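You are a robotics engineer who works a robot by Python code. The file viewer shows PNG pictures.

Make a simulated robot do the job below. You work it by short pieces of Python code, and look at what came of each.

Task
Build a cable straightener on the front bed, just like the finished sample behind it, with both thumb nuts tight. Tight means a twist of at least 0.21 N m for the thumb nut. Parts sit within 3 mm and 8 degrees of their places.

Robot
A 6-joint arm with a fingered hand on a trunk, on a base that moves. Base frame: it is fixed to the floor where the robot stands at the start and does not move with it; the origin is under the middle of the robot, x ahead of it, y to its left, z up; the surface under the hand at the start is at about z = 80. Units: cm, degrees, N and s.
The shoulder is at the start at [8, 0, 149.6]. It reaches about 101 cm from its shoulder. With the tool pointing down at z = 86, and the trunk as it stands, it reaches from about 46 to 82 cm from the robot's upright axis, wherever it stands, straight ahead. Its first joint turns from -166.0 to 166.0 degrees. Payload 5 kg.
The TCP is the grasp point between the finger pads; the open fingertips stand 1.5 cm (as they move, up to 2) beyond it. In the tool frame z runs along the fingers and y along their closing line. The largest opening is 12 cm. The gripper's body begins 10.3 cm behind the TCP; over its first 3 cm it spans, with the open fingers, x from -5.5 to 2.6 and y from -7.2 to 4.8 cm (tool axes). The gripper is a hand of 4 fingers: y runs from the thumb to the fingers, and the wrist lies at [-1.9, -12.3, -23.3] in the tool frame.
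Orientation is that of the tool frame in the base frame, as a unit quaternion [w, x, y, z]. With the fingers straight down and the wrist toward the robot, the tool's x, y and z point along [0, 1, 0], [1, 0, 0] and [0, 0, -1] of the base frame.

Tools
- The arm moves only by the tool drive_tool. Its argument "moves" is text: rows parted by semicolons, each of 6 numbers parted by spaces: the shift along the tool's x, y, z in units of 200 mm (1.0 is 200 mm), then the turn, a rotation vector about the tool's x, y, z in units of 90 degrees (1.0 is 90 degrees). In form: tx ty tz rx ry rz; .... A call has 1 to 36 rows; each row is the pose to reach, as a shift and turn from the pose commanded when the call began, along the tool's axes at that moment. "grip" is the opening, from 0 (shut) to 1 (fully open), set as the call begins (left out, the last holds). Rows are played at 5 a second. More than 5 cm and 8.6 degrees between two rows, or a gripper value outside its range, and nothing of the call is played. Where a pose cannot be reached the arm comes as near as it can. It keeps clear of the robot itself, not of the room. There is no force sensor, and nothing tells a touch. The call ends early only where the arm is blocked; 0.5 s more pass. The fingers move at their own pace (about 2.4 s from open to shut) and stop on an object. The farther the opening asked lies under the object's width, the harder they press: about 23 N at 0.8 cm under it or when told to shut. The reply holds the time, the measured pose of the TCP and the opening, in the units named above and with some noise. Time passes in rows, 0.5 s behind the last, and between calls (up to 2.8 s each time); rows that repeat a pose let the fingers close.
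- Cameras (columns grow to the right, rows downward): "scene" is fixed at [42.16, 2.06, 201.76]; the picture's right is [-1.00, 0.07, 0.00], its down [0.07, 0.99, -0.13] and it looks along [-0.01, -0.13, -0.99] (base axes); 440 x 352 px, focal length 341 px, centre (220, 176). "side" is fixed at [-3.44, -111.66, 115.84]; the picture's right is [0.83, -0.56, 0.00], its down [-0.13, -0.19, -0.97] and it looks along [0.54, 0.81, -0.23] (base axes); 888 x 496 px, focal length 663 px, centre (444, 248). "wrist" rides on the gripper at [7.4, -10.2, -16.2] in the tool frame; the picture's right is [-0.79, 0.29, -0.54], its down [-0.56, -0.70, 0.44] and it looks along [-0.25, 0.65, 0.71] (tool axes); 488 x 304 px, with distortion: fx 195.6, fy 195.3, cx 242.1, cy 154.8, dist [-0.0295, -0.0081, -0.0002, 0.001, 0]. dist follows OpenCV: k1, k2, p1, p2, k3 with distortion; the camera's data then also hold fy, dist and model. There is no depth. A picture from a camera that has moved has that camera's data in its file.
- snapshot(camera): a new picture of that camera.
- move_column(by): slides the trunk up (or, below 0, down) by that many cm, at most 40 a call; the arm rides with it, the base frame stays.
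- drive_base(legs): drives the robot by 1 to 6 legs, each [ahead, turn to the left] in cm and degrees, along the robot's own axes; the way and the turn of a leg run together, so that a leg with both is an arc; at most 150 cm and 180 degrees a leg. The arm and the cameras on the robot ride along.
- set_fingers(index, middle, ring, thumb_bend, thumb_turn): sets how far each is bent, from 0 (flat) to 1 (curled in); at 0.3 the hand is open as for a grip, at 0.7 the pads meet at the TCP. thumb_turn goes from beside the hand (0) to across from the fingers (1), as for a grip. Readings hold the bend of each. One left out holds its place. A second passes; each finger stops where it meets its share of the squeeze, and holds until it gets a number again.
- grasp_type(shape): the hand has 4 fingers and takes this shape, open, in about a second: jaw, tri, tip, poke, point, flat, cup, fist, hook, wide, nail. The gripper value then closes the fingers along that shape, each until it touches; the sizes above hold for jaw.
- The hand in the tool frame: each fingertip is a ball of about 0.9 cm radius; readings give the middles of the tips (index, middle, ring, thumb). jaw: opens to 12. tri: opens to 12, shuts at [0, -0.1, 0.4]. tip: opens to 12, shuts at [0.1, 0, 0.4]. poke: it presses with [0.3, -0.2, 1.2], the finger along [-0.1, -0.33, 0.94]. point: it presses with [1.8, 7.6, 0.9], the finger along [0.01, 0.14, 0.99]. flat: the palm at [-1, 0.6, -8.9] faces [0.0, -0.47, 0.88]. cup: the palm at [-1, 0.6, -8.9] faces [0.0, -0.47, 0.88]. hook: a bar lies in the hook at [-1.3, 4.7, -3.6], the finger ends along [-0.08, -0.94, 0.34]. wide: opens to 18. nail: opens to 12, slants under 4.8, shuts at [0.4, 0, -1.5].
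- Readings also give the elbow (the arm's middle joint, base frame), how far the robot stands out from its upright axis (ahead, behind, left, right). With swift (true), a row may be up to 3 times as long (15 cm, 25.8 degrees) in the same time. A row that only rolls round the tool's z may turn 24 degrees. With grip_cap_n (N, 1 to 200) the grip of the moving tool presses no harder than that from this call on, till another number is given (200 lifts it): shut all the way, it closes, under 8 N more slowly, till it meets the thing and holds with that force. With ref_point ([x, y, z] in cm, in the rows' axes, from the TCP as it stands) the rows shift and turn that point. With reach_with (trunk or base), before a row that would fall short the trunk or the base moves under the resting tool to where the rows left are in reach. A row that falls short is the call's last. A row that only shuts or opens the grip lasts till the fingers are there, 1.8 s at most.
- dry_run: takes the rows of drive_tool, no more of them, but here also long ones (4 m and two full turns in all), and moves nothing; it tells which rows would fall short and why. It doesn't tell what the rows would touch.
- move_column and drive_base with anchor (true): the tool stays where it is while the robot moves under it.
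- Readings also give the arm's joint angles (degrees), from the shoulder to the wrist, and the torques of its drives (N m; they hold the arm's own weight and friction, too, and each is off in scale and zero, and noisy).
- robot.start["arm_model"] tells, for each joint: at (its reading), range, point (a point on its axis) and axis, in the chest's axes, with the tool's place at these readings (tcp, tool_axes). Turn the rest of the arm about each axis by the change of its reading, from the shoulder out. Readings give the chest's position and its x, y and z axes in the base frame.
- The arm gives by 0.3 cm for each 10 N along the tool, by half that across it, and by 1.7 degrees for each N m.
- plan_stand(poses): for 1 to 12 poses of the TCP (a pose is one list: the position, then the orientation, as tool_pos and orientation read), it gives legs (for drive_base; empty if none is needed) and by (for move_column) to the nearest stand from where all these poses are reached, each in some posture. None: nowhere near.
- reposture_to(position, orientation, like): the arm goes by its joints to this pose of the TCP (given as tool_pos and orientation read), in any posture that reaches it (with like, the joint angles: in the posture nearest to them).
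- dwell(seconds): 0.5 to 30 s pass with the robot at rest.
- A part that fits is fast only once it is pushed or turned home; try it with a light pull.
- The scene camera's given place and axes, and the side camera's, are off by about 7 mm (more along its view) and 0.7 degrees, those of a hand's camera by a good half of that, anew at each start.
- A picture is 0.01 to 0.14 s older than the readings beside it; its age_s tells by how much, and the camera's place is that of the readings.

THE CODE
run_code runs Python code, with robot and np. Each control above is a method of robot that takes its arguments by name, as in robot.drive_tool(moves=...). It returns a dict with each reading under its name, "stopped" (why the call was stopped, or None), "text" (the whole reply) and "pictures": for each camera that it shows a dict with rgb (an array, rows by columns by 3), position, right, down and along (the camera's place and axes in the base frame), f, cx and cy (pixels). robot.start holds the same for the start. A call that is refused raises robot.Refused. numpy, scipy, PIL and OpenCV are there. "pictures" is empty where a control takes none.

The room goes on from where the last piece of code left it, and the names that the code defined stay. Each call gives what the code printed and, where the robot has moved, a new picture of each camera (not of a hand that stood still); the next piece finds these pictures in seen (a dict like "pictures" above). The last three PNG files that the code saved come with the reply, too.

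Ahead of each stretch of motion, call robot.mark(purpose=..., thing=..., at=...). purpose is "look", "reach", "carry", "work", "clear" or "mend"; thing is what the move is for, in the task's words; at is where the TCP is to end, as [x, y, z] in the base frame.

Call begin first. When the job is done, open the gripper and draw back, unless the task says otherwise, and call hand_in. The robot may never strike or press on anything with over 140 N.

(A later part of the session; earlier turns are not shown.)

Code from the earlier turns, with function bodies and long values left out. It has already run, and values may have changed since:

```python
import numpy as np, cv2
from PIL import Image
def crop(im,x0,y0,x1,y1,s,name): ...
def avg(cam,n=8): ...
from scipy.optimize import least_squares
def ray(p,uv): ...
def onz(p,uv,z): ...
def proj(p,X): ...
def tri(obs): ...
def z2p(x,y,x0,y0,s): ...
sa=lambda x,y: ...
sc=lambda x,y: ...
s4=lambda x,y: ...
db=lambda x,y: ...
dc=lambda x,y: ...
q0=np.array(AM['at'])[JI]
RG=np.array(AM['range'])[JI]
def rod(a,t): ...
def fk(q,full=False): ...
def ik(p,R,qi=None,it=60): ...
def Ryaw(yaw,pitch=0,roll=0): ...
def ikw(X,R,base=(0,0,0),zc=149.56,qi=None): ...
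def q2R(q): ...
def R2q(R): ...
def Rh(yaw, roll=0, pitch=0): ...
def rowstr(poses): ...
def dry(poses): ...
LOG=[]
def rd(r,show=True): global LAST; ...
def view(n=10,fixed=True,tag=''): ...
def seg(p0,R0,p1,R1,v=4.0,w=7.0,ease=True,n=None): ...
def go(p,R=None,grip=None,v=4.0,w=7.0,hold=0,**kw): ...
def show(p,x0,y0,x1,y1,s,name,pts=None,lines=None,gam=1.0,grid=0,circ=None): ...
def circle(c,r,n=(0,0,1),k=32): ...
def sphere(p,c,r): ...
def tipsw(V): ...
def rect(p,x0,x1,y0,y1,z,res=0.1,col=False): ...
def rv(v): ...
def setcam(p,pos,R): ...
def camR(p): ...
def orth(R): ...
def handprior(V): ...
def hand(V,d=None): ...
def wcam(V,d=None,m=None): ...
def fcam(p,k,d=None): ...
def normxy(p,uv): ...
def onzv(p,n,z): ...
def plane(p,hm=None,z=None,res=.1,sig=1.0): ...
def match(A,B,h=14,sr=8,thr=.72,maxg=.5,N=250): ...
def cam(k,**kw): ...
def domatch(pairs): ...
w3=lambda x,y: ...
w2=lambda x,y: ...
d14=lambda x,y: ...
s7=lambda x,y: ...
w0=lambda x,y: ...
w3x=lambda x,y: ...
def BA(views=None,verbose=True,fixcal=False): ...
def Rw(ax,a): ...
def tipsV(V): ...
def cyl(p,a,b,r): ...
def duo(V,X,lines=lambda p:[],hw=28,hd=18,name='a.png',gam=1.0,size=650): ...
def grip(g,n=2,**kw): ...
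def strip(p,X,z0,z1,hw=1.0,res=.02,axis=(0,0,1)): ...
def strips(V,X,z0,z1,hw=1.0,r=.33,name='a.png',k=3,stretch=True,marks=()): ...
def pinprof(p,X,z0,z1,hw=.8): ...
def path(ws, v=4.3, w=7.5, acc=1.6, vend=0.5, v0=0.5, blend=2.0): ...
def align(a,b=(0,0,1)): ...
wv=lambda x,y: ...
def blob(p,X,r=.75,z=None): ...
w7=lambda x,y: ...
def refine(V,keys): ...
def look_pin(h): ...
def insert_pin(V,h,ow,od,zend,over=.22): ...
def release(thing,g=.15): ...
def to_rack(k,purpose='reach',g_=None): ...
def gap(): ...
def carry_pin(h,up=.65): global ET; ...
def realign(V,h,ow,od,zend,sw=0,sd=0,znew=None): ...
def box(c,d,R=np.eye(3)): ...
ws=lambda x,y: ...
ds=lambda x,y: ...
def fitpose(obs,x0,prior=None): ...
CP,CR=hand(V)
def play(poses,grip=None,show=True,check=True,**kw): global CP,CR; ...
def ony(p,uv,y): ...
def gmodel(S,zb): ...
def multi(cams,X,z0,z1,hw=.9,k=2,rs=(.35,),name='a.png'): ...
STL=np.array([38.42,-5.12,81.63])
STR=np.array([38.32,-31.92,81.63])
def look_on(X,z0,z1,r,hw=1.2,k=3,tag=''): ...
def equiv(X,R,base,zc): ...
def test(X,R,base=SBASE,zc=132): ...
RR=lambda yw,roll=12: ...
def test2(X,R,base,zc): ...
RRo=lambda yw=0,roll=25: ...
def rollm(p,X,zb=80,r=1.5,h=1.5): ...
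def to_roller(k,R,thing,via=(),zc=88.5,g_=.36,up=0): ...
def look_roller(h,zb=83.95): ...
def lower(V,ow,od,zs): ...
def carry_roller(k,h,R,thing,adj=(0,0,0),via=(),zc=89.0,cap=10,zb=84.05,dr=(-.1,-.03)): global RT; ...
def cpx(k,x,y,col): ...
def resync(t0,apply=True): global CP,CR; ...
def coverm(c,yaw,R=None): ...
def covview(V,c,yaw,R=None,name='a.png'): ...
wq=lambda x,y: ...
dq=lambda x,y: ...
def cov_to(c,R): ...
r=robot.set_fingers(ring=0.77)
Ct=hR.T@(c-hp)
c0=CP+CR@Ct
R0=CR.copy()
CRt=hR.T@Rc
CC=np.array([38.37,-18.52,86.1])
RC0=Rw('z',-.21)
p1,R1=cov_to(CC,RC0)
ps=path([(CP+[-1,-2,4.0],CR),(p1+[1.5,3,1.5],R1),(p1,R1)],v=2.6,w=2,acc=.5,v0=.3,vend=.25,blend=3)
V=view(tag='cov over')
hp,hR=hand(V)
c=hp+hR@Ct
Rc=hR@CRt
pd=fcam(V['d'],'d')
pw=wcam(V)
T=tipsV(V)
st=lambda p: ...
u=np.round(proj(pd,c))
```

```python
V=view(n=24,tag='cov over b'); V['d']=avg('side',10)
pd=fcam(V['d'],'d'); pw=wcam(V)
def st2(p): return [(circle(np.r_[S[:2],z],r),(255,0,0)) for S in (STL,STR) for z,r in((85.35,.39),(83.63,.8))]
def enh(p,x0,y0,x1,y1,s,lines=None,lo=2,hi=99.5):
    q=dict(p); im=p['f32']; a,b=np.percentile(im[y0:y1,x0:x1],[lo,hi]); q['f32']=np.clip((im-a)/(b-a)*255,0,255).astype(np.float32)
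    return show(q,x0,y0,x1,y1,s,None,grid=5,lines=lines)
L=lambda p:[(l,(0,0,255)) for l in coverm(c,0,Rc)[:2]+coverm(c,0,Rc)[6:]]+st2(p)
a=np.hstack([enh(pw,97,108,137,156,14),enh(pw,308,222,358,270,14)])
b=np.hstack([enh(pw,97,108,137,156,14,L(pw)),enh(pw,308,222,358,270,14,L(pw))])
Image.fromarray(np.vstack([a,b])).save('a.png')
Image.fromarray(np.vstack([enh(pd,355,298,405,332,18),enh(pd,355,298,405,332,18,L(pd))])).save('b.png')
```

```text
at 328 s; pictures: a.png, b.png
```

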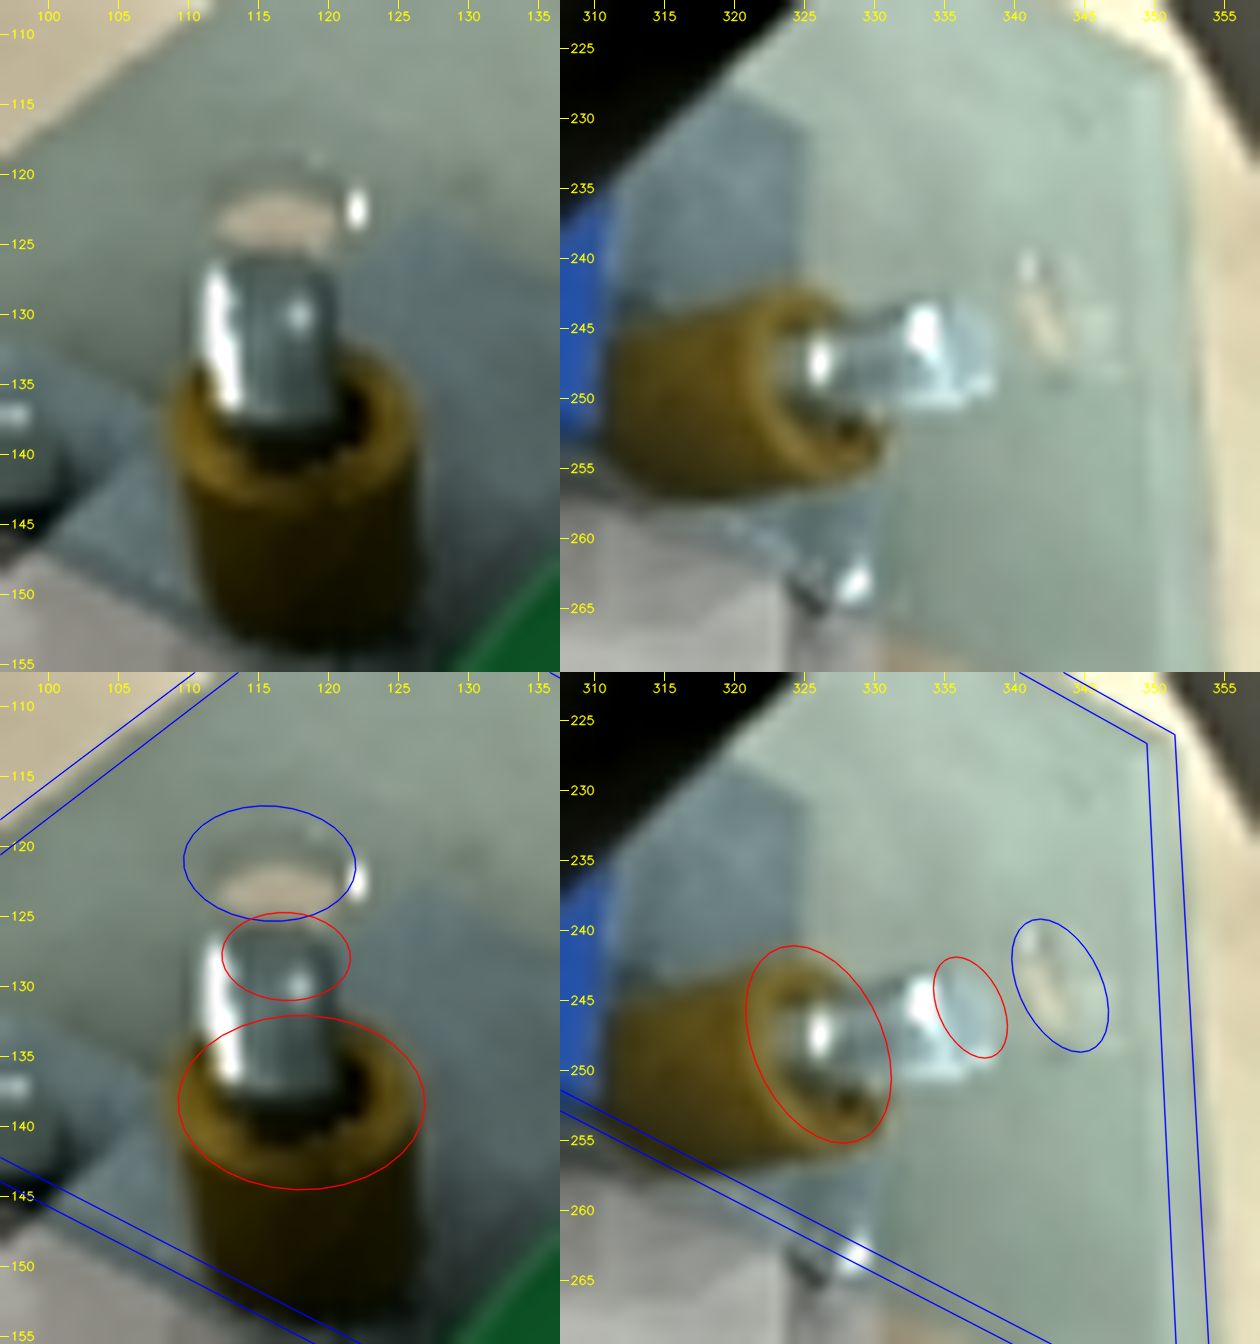

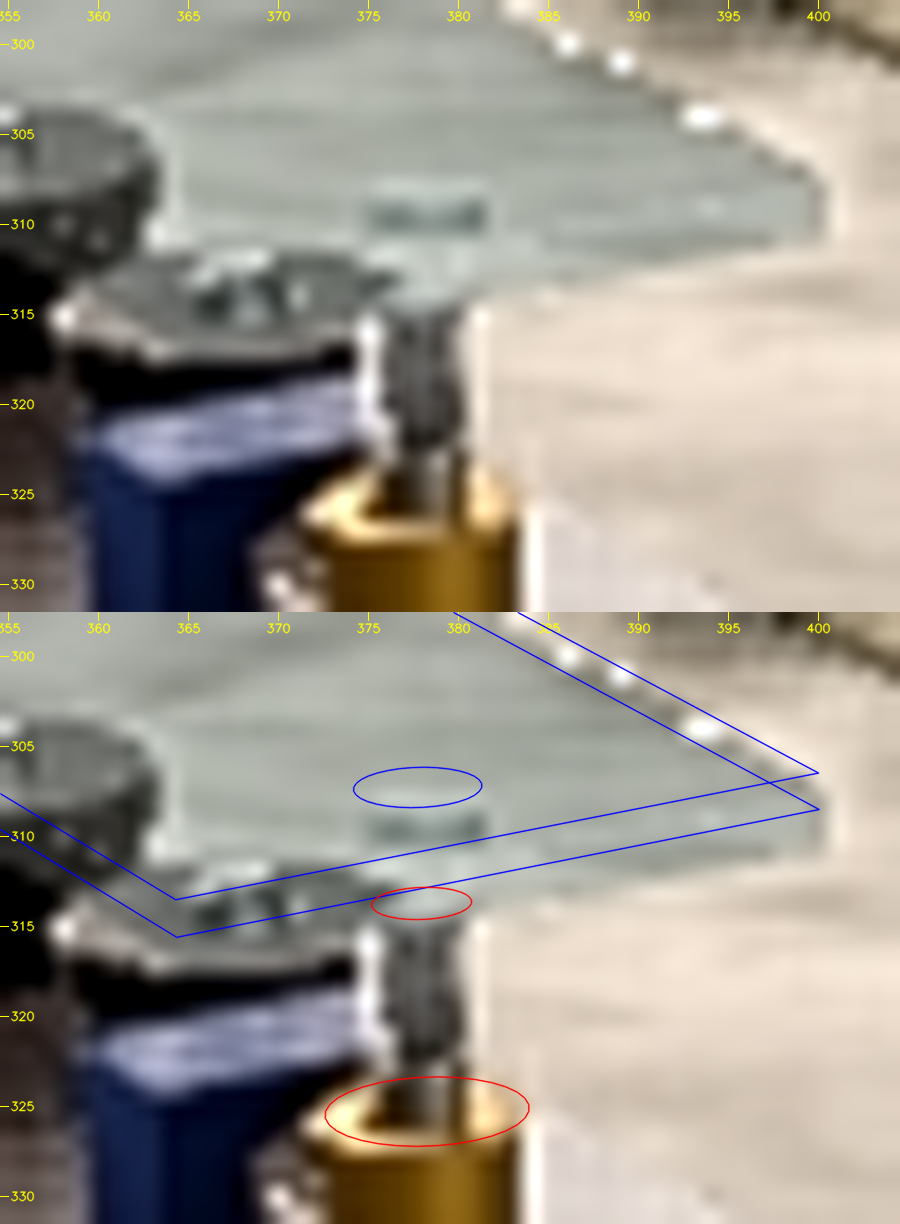

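```python
a=np.hstack([enh(pw,70,90,130,140,10),enh(pw,315,235,365,285,10)]); Image.fromarray(a).save('a.png')
def jfit(ow_room,ow_cov,od_cov,x0):
    def f(x):
        p=wcam(V,x[6:]); R=rv(x[3:6]); r=[(proj(p,np.array(X))-np.array(u))/.4 for X,u in ow_room]
        r+=[(proj(p,x[:3]+R@np.array(m))-np.array(u))/s for m,u,s in ow_cov]+[(proj(pd,x[:3]+R@np.array(m))-np.array(u))/s for m,u,s in od_cov]
        r+=[x[6:9]/.08,x[9:]/.2,(x[3:6]-x0[3:6])/1.0]
        return np.concatenate(r)
    s=least_squares(f,np.r_[x0,np.zeros(6)]); x=s.x; print(x.round(3),np.sqrt((s.fun**2).mean()).round(2),s.fun.round(1))
    R=rv(x[3:6]); print('holes-studs',[(x[:3]+R@[0,sg*13.4,0]-np.r_[S[:2],85.35]).round(3) for sg,S in((1,STL),(-1,STR))]); return x
xj=jfit([(np.r_[STL[:2],85.35],(115.7,128.7)),(np.r_[STR[:2],85.35],(336.3,246.7))],
 [([0,13.4,.15],(116.2,123.7),.4),([0,-13.4,.15],(342.1,244.5),.4),([2.8,-14.8,.3],(351.3,226.6),.6)],
 [([0,-13.4,.15],(378.2,309.0),.5),([2.8,-14.8,.15],(400.4,309.2),.5),([-2.8,14.8,.15],(287.8,268.2),1.5)],np.r_[c,0,0,-.2])
```

```text
[ 38.41 -18.61  85.94   0.2    0.64  -0.13   0.11  -0.03   0.01   0.04   0.    -0.05] 0.62 [ 0.4 -0.2  0.8 -1.2  0.  -0.  -0.5  0.9 -0.6  0.2  0.6  0.1  0.7 -1.5  0.  -0.1  1.4 -0.3  0.2  0.2  0.  -0.3  0.2  0.6  0.1]
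holes-studs [array([ 0.02, -0.09,  0.64]), array([ 0.06, -0.09,  0.55])]
at 328 s; pictures: a.png
```

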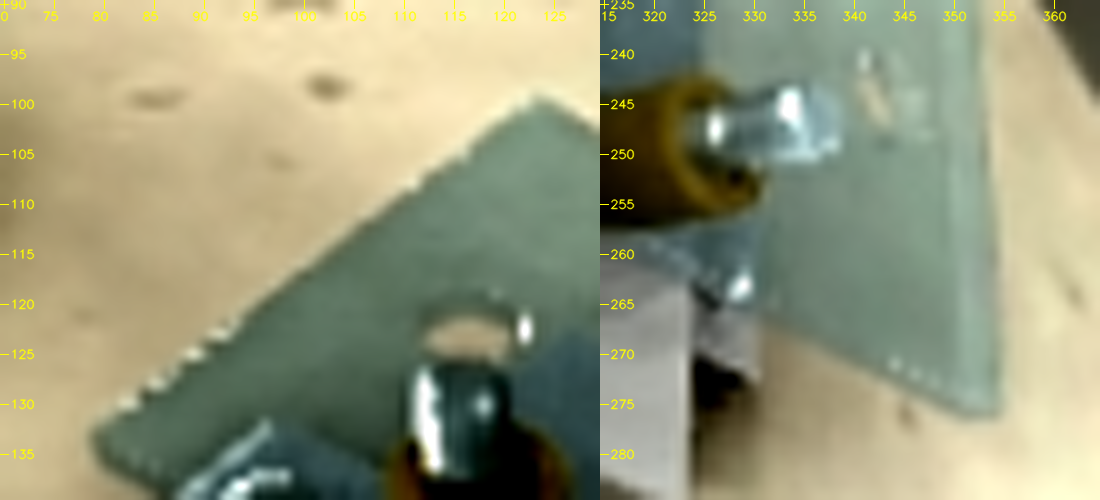

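```python
xj=jfit([(np.r_[STL[:2],85.35],(115.7,128.7)),(np.r_[STR[:2],85.35],(336.3,246.7))],
 [([0,13.4,.15],(116.2,123.7),.4),([0,-13.4,.15],(342.1,244.5),.4),([2.8,-14.8,.3],(351.3,226.6),.6),([2.8,14.8,.3],(123.5,98.9),.5),([-2.8,14.8,.3],(78.4,133.0),.5),([-2.8,-14.8,.3],(354.3,276),.6)],
 [([0,-13.4,.15],(378.2,309.0),.5),([2.8,-14.8,.15],(400.4,309.2),.5),([-2.8,14.8,.15],(287.8,268.2),1.5)],np.r_[c,0,0,-.2])
dxy=np.array([38.37,-18.52])-xj[:2]; print(dxy)
assert np.abs(dxy).max()<.15
P_=CP+np.r_[dxy,0]; zc0=xj[2]; Pc0=P_.copy()
play([(P_+[0,0,-z],CR) for z in (.2,.45,.7,.95)])
V=view(n=16,tag='cov enter'); V['d']=avg('side',6)
pd=fcam(V['d'],'d'); pw=wcam(V)
Image.fromarray(np.vstack([np.hstack([enh(pw,97,108,137,156,14),enh(pw,308,222,358,270,14)]),enh(pd,345,296,415,336,18)])).save('a.png')
```

```text
[ 38.43 -18.61  85.96   0.27   0.67  -0.2    0.11  -0.03   0.01   0.04  -0.    -0.06] 0.65 [ 0.4 -0.3  0.8 -1.3  0.7 -1.2 -0.3  0.8 -0.5  0.2 -0.5  0.9 -0.4  0.6 -0.4  0.2  0.6  0.1  0.8 -1.5  0.2 -0.2  1.4 -0.3  0.2  0.2 -0.  -0.3  0.3  0.7  0. ]
holes-studs [array([ 0.06, -0.09,  0.68]), array([ 0.06, -0.09,  0.55])]
[-0.06  0.09]
t 329.2 stop None pos [ 38.12 -18.79  84.85] err [-0.18 -0.09 -0.  ] rot err [0.17 0.25 0.11] open 5.21 tips [[0.28, 3.29, -1.21], [-1.11, -0.27, -7.04], [-3.31, -1.12, -2.16], [0.28, -3.39, -1.48]]
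at 329 s; pictures: scene, wrist, side, a.png
```

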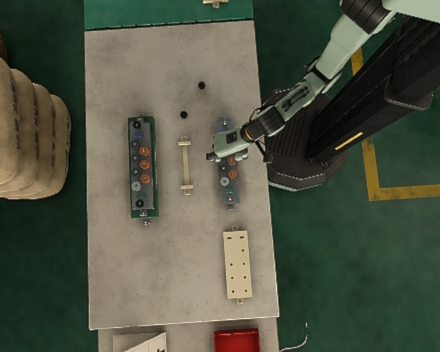

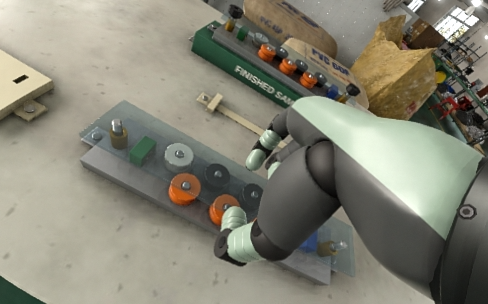

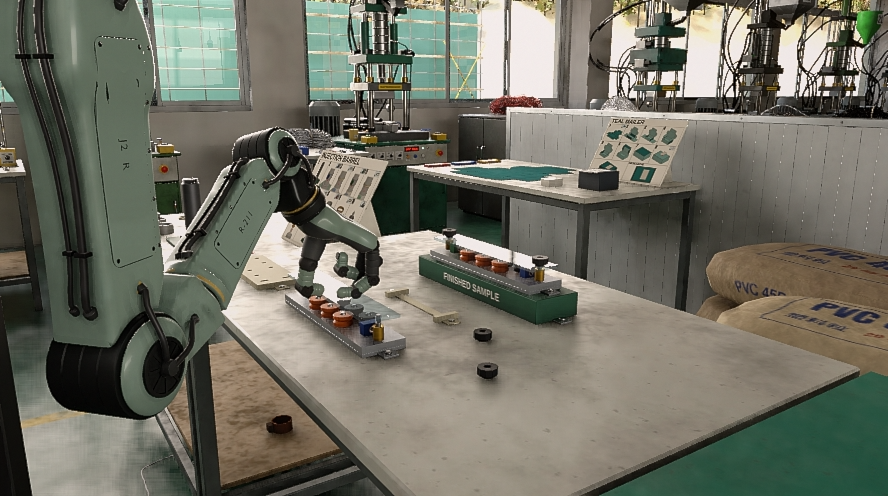

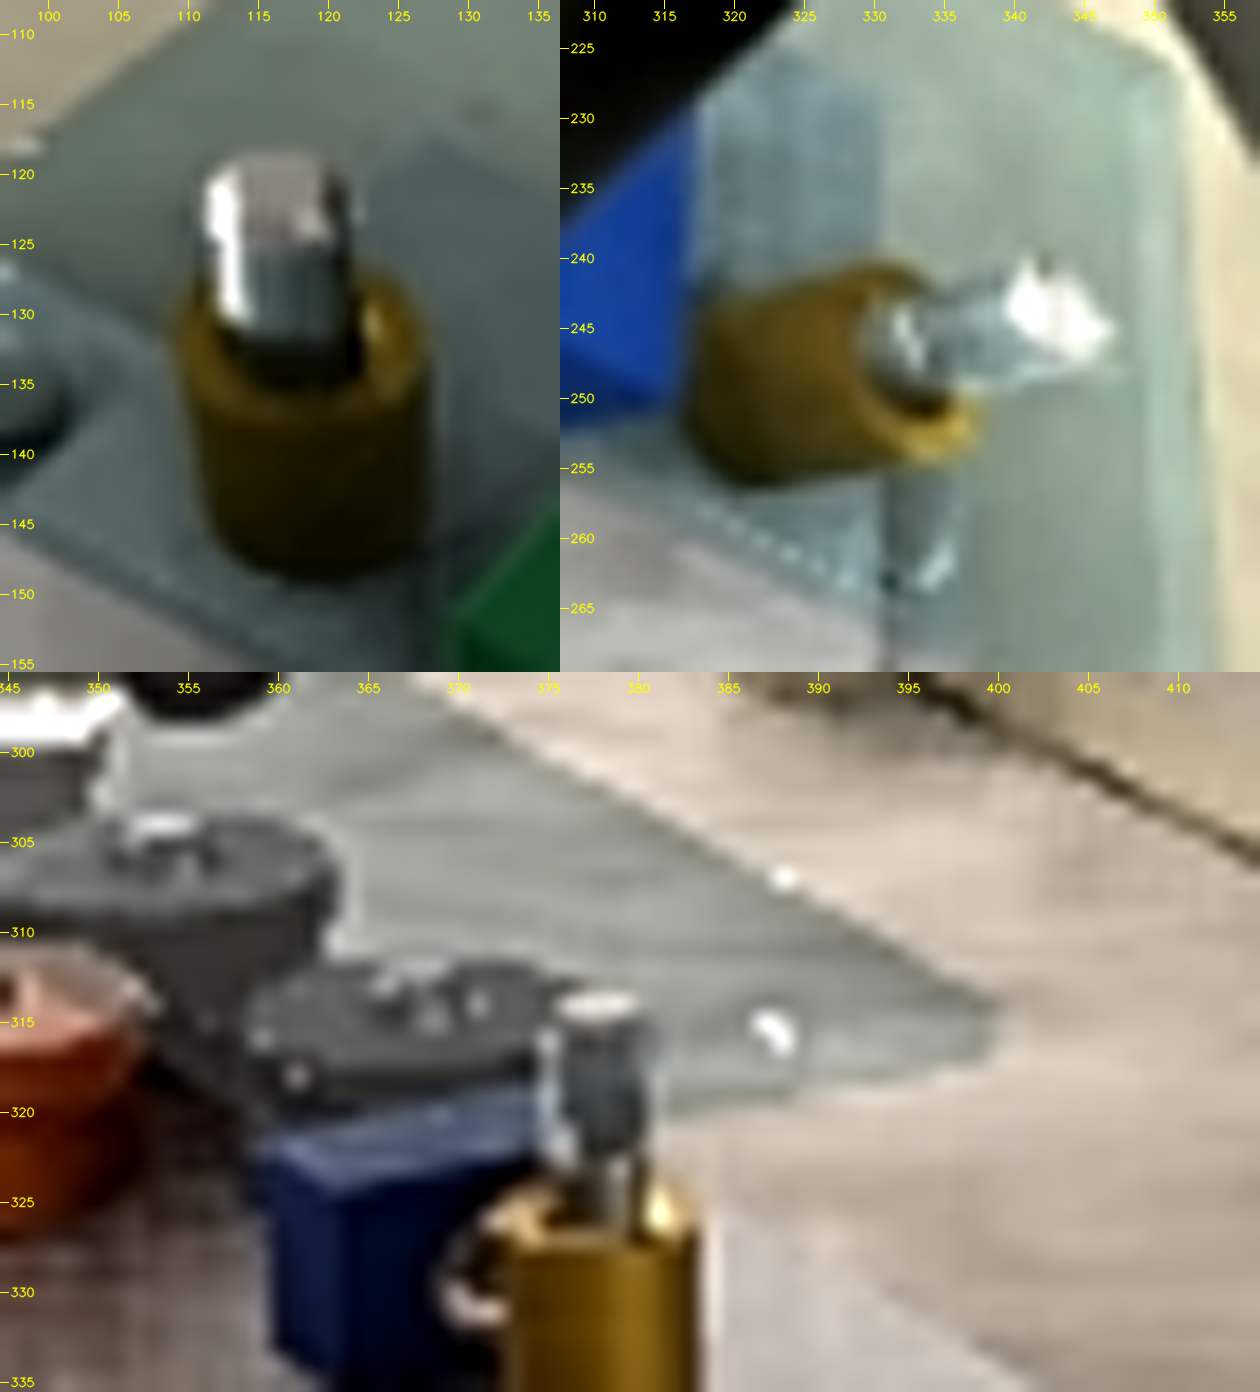

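```python
play([(Pc0+[0,0,-z],CR) for z in (1.25,1.6,1.9,2.08)])
release('clear cover',.465)
V=view(n=10,tag='cov rel'); V['d']=avg('side',4)
pd=fcam(V['d'],'d'); pw=wcam(V); c=np.array([38.37,-18.52,83.63]); Rc=RC0
a=show(pw,40,60,370,300,4,'a.png',gam=.9,grid=20,lines=[(l,(0,0,255)) for l in coverm(c,0,Rc)[1:2]])
u=np.round(proj(pd,c)); show(pd,u[0]-65,u[1]-45,u[0]+70,u[1]+45,9,'b.png',gam=.8,grid=10,lines=[(l,(0,0,255)) for l in coverm(c,0,Rc)[:1]])
```

```text
t 330.4 stop None pos [ 38.39 -18.7   83.58] err [ 0.09  0.   -0.14] rot err [0.17 0.25 0.11] open 5.21 tips [[0.28, 3.29, -1.21], [-1.11, -0.27, -7.04], [-3.31, -1.12, -2.16], [0.28, -3.39, -1.48]]
t 331.7 stop None pos [ 38.4  -18.69  83.57] err [ 0.1   0.01 -0.15] rot err [0.25 0.31 0.27] open 5.53 tips [[0.17, 3.71, -0.9], [-1.08, -0.36, -5.66], [-3.31, -1.06, -6.44], [0.13, -3.8, -1.04]]
at 332 s; pictures: scene, wrist, side, a.png, b.png
```

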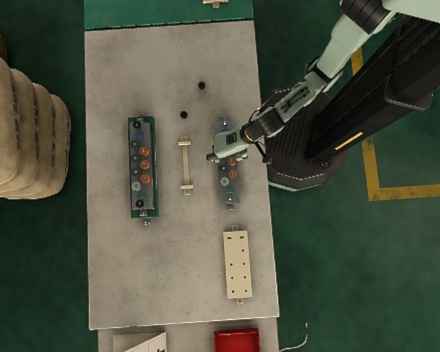

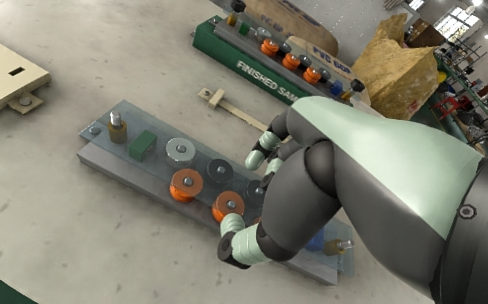

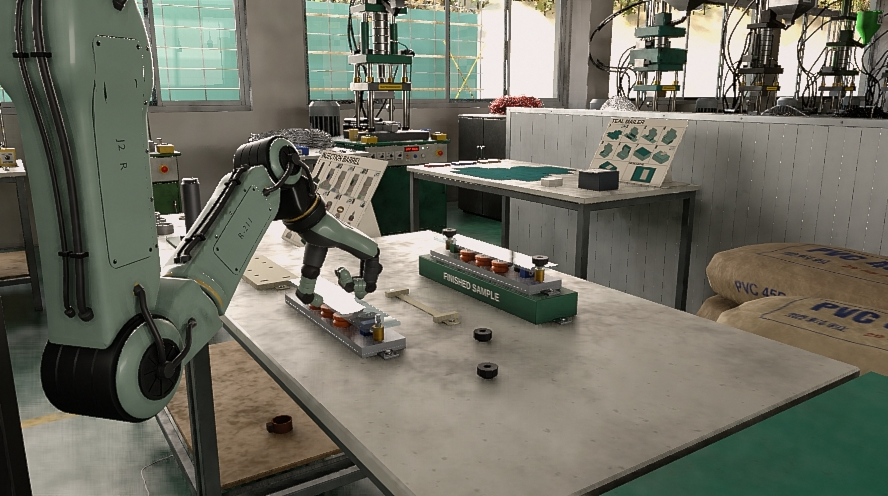

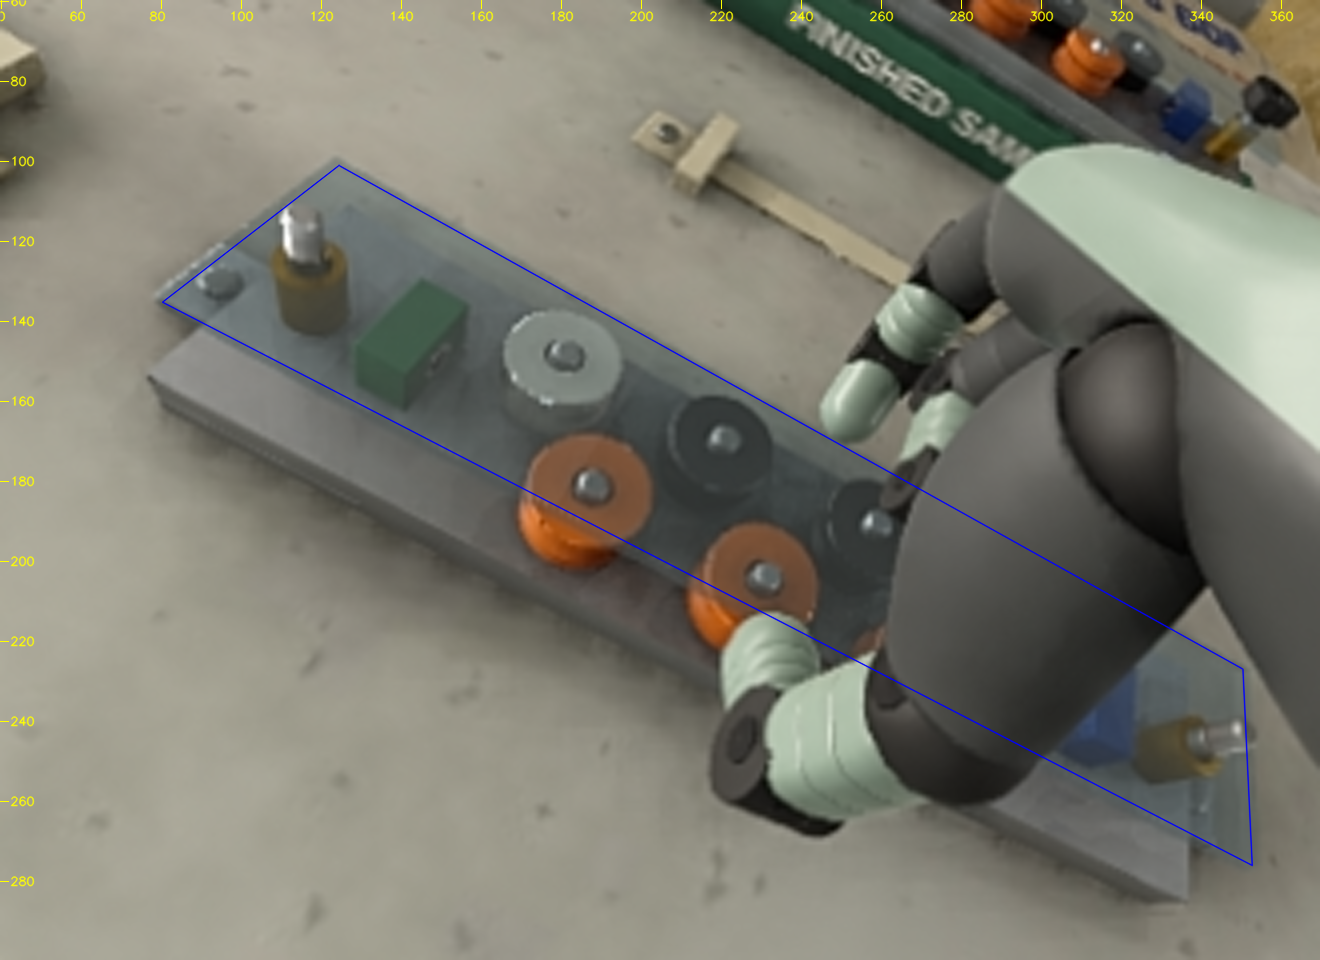

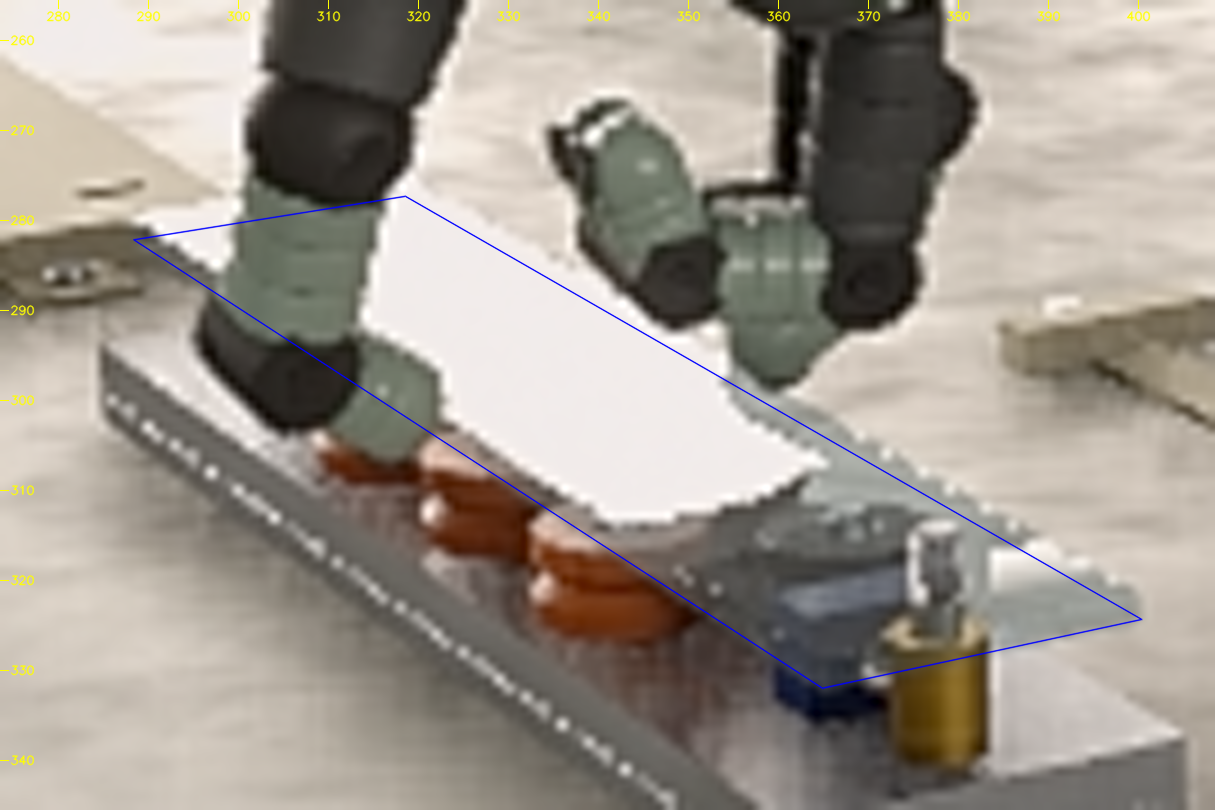

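```python
print(q0,RG)
B0=np.array([-2.95,-41.1,-19.85])
GC=np.array([.05,-.15,.39])
def RN(yaw,roll=0,pitch=-4.5): return Rw('z',yaw)@Rw('y',pitch)@Rh(0,roll)
def sweep(X,base,zc,roll=0,verbose=False):
    sh=base[:2]+8*np.array([np.cos(np.radians(base[2])),np.sin(np.radians(base[2]))]); az=np.degrees(np.arctan2(*(X[:2]-sh)[::-1]))
    res=[]
    qc,e=ikw(X-RN(az,roll)@GC,RN(az,roll),base,zc)
    if e>.05: return az,None,None
    for sg in (1,-1):
        q=qc; a=0
        while a<200:
            R=RN(az+sg*(a+5),roll); q2,e=ikw(X-R@GC,R,base,zc,q)
            if e>.05 or np.abs(q2-q).max()>25: break
            q=q2; a+=5
        res.append((sg*a,q.round(0)))
    return round(az),res[0],res[1]
for back in (0,10):
  for zc in (131.6,145,156):
    b=B0+np.r_[-back*np.cos(np.radians(B0[2])),-back*np.sin(np.radians(B0[2])),0]
    for nm,S in(('STR',STR),('STL',STL)):
        print(back,zc,nm,sweep(np.r_[S[:2],85.5],b,zc))
```

```text
[ -1.83  25.21  99.1   -1.09 -87.32   1.51] [[-164.  164.]
 [ -66.  124.]
 [   2.  147.]
 [-164.  164.]
 [-115.  115.]
 [-172.  172.]]
0 131.6 STR (19, (60, array([ -16.,   -0.,  127.,   46., -113.,  -60.])), (-60, array([ -62.,   -6.,  133.,  -45., -112.,   59.])))
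0 131.6 STL (49, (80, array([ -53.,   25.,   92.,   46., -113.,  -75.])), (-75, array([ -84.,   18.,  102.,  -46., -113.,   69.])))
0 145 STR (19, (90, array([ -19.,    3.,   99.,   42., -113.,  -97.])), (-90, array([ -62.,   -2.,  105.,  -42., -115.,   98.])))
0 145 STL (49, (165, array([ -67.,   55.,   12.,    9., -108., -167.])), (-110, array([ -83.,   27.,   66.,  -37., -114.,  115.])))
0 156 STR (19, (140, array([ -30.,   17.,   62.,   22., -115., -146.])), (-125, array([ -56.,   10.,   72.,  -27., -114.,  137.])))
0 156 STL (49, (100, array([ -55.,   39.,   24.,   38.,  -84., -125.])), (-115, array([-82.,  38.,  26., -31., -93., 135.])))
10 131.6 STR (11, (70, array([ -12.,   13.,  110.,   46., -113.,  -66.])), (-70, array([ -49.,    8.,  117.,  -47., -115.,   64.])))
10 131.6 STL (39, (90, array([ -45.,   34.,   75.,   45., -114.,  -86.])), (-85, array([ -74.,   27.,   88.,  -46., -115.,   79.])))
10 145 STR (11, (105, array([ -16.,   19.,   78.,   39., -115., -108.])), (-95, array([ -49.,   11.,   90.,  -42., -113.,  100.])))
10 145 STL (39, (120, array([ -49.,   55.,   12.,   31.,  -96., -135.])), (-135, array([ -69.,   52.,   19.,  -23., -105.,  146.])))
10 156 STR (11, (160, array([ -28.,   44.,   14.,   11.,  -98., -165.])), (-165, array([ -37.,   39.,   25.,   -6., -105.,  171.])))
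10 156 STL (39, (80, array([ -45.,   38.,   26.,   43.,  -74., -111.])), (-95, array([-73.,  37.,  29., -39., -84., 120.])))
at 332 s; pictures: none, as the robot has not moved
```

```python
play([(CP+[0,0,z],CR) for z in (.3,.9,1.6,2.2)])
V=view(n=8,tag='cov free'); V['d']=avg('side',6)
pd=fcam(V['d'],'d'); pw=wcam(V)
a=show(pw,40,60,370,300,4,'a.png',gam=.9,grid=20,lines=[(l,(0,0,255)) for l in coverm(c,0,Rc)[1:2]])
u=np.round(proj(pd,c)); show(pd,u[0]-65,u[1]-45,u[0]+70,u[1]+45,9,'b.png',gam=.8,grid=10,lines=[(l,(0,0,255)) for l in coverm(c,0,Rc)[:2]])
```

```text
t 332.9 stop None pos [ 38.28 -18.77  85.78] err [-0.02 -0.07 -0.14] rot err [0.25 0.31 0.27] open 5.54 tips [[0.17, 3.71, -0.9], [-1.04, -0.41, -5.58], [-3.3, -0.9, -6.47], [0.13, -3.8, -1.04]]
at 333 s; pictures: scene, wrist, side, a.png, b.png
```

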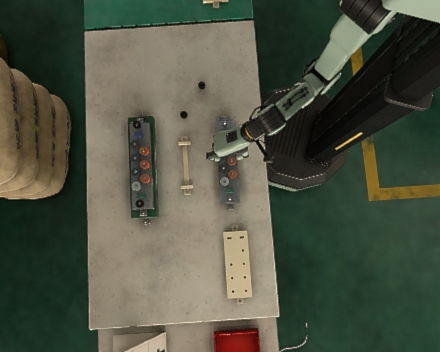

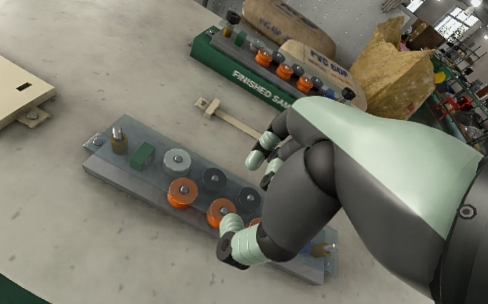

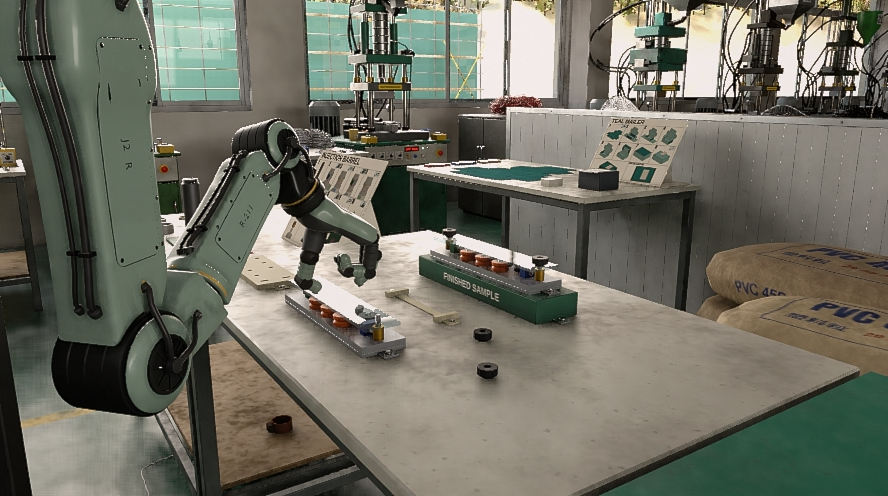

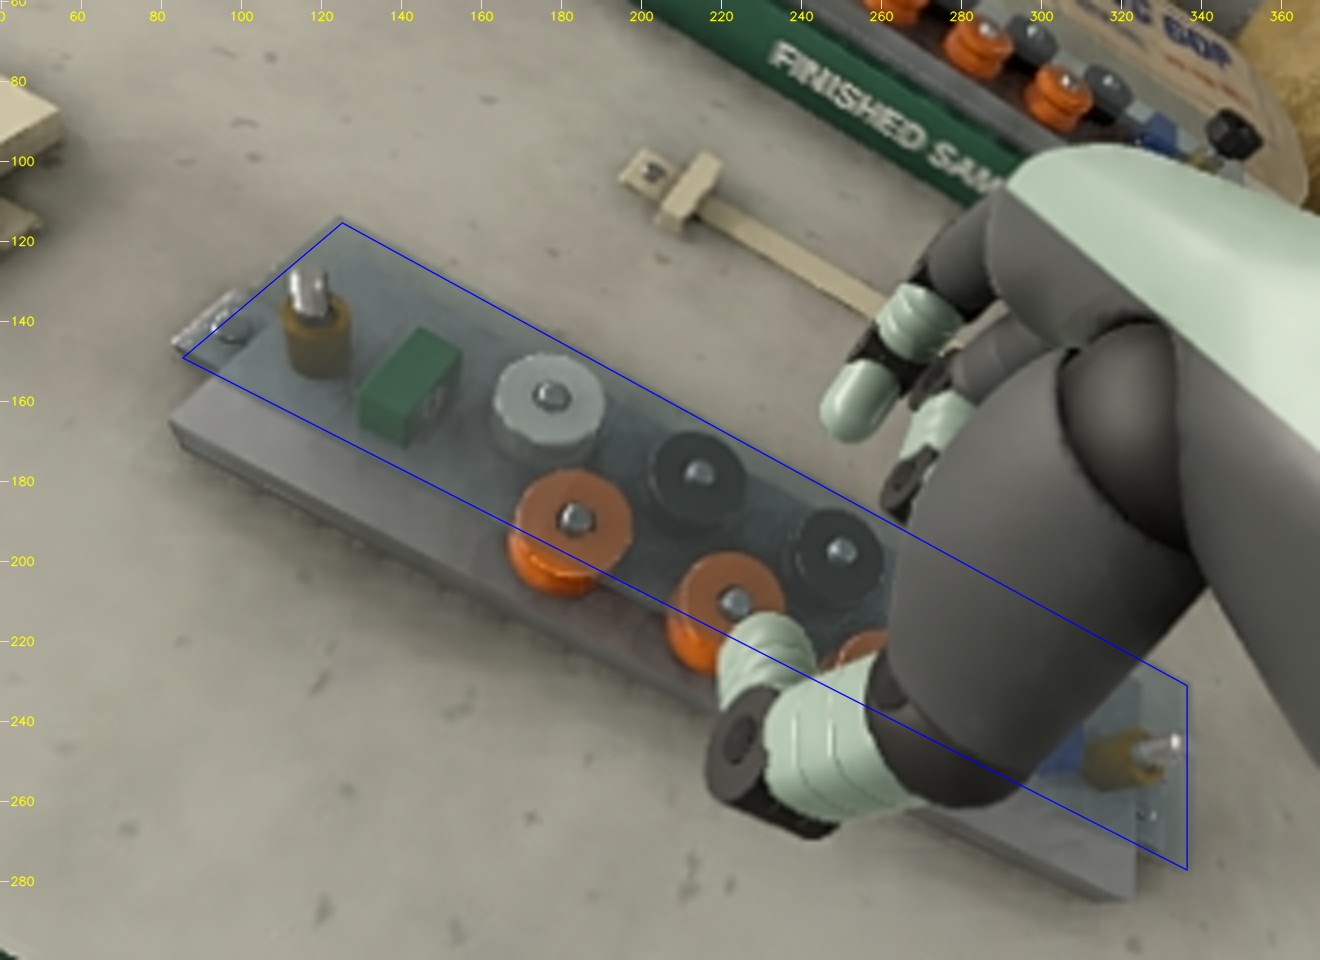

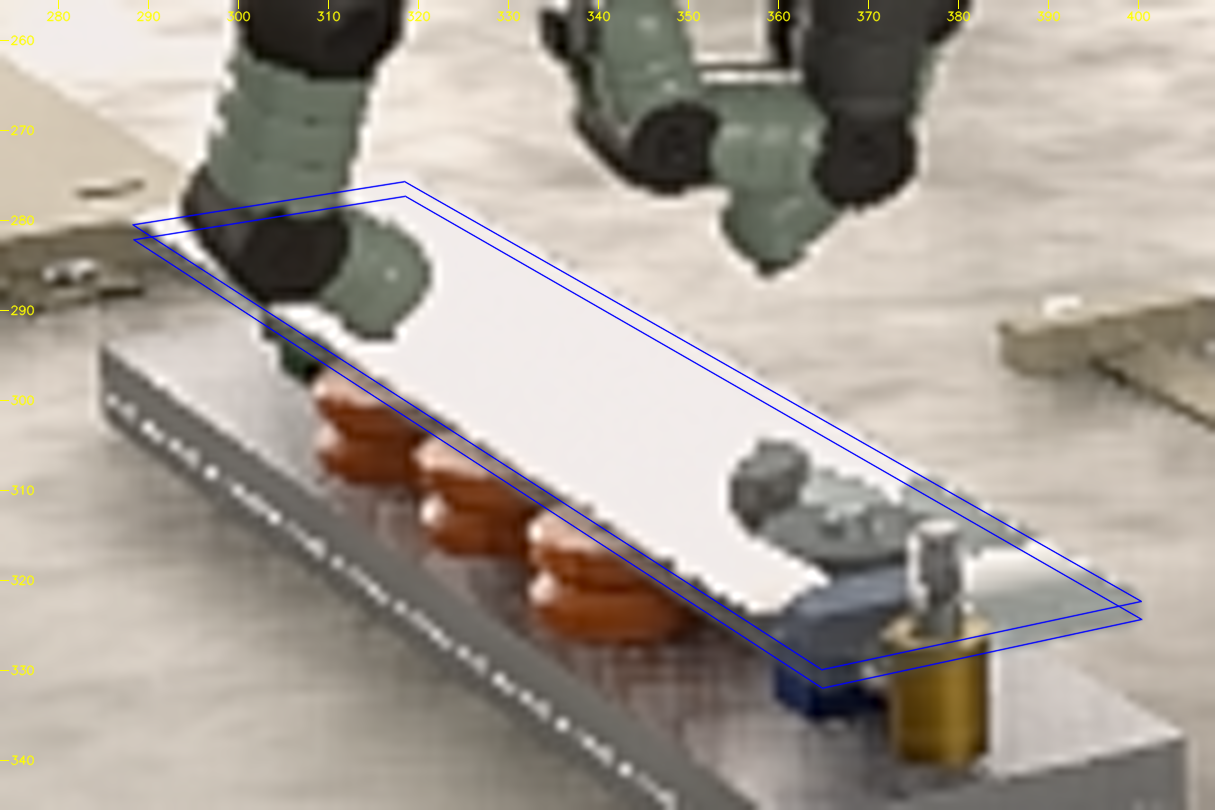

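```python
V['d']=avg('side',16); V['s']=avg('scene',10); pd=fcam(V['d'],'d'); psn=fcam(V['s'],'s')
N1=np.array([52.90,-36.95,81.45]); N2=np.array([45.6,-47.8,81.45])
def nutm(T,R=np.eye(3)):
    T=np.array(T,float); z=R[:,2]
    return [circle(T,1.3,z),circle(T,.4,z),circle(T-.95*z,1.3,z),circle(T-1.45*z,.75,z)]
rows=[]
for N in (N1,N2):
    u=np.round(proj(pd,N)).astype(int); us=np.round(proj(psn,N)).astype(int)
    rows.append(np.hstack([show(pd,u[0]-16,u[1]-8,u[0]+16,u[1]+18,14,None,gam=.6,grid=5),show(pd,u[0]-16,u[1]-8,u[0]+16,u[1]+18,14,None,gam=.6,lines=nutm(N)),show(psn,us[0]-7,us[1]-7,us[0]+7,us[1]+7,26,None,lines=nutm(N)[:2])]))
rows.append(np.pad(np.hstack([show(pd,524,250,556,276,14,None,gam=.6,grid=5),show(pd,434,222,466,248,14,None,gam=.6,grid=5)]),((0,0),(0,364),(0,0))))
Image.fromarray(np.vstack(rows)).save('a.png')
```

```text
at 333 s; pictures: a.png
```

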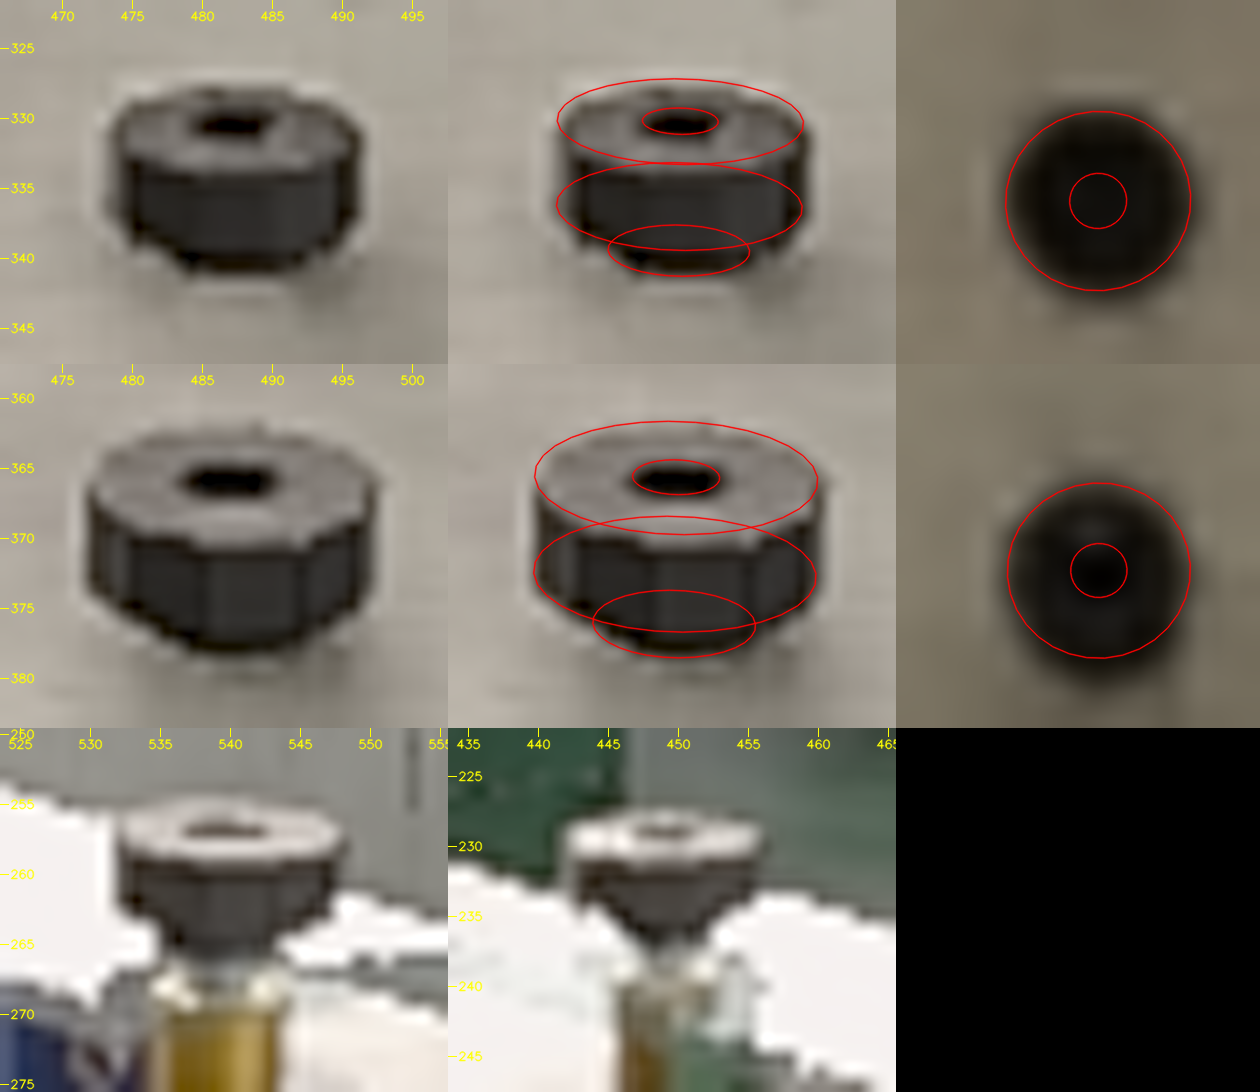

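```python
z0=np.mean([l['chest position'][2] for l in LOG[-8:]])
robot.mark(purpose='clear',thing='clear cover',at=(CP+[0,0,20]).round(1).tolist())
r=robot.move_column(by=20); dz=r['chest position'][2]-z0; CP=CP+[0,0,dz]; rd(r); print(dz); t_col=r['time_s']
N1[2]=N2[2]=81.40
def RN(yaw,roll=14,pitch=-2.5): return Rw('z',yaw)@Rw('y',pitch)@Rh(0,roll)
GC=np.array([.05,-.05,.42])
R=RN(5); G=np.r_[N2[:2],81.10]; Pg=G-R@GC
robot.mark(purpose='reach',thing='thumb nut',at=Pg.round(1).tolist())
r=robot.grasp_type(shape='tip'); rd(r)
ps=path([(Pg+[0,0,7],R),(Pg+[0,0,2.0],R)],blend=4); print(len(ps))
play(ps,grip=.34,grip_cap_n=14)
V=view(tag='nut2 pre'); T=tipsV(V); print(T)
duo(V,N2+[0,0,.6],lambda p:nutm(N2)+[(l,(0,255,0)) for l in (sphere(p,T[0],.85),sphere(p,T[3],.93))],hw=40,hd=27)
```

```text
t 335.9 stop None pos [ 38.25 -18.63 105.78] err [-0.05  0.07  0.03] rot err [0.01 0.25 0.11] open 5.54 tips [[0.17, 3.71, -0.9], [-1.04, -0.41, -5.58], [-3.3, -0.9, -6.47], [0.13, -3.8, -1.04]]
19.830000000000013
t 336.8 stop None pos [ 38.23 -18.62 105.83] err [-0.07  0.08  0.08] rot err [0.01 0.25 0.11] open 11.18 tips [[-0.02, 6.78, 0.35], [-1.04, -0.41, -5.58], [-3.3, -0.9, -6.47], [0.15, -6.9, 0.21]]
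14
t 340.1 stop None pos [ 45.61 -47.78  83.53] err [-0.02 -0.04  0.01] rot err [ 0.22  0.34 -0.07] open 4.21 tips [[0.03, 2.92, 0.39], [-1.18, -0.36, -5.62], [-3.31, -0.9, -6.54], [0.04, -3.07, 0.31]]
[[ 48.53 -47.58  83.24]
 [ 44.99 -47.61  89.22]
 [ 44.55 -49.51  90.6 ]
 [ 42.56 -48.07  83.06]]
at 340 s; pictures: scene, wrist, side, a.png
```

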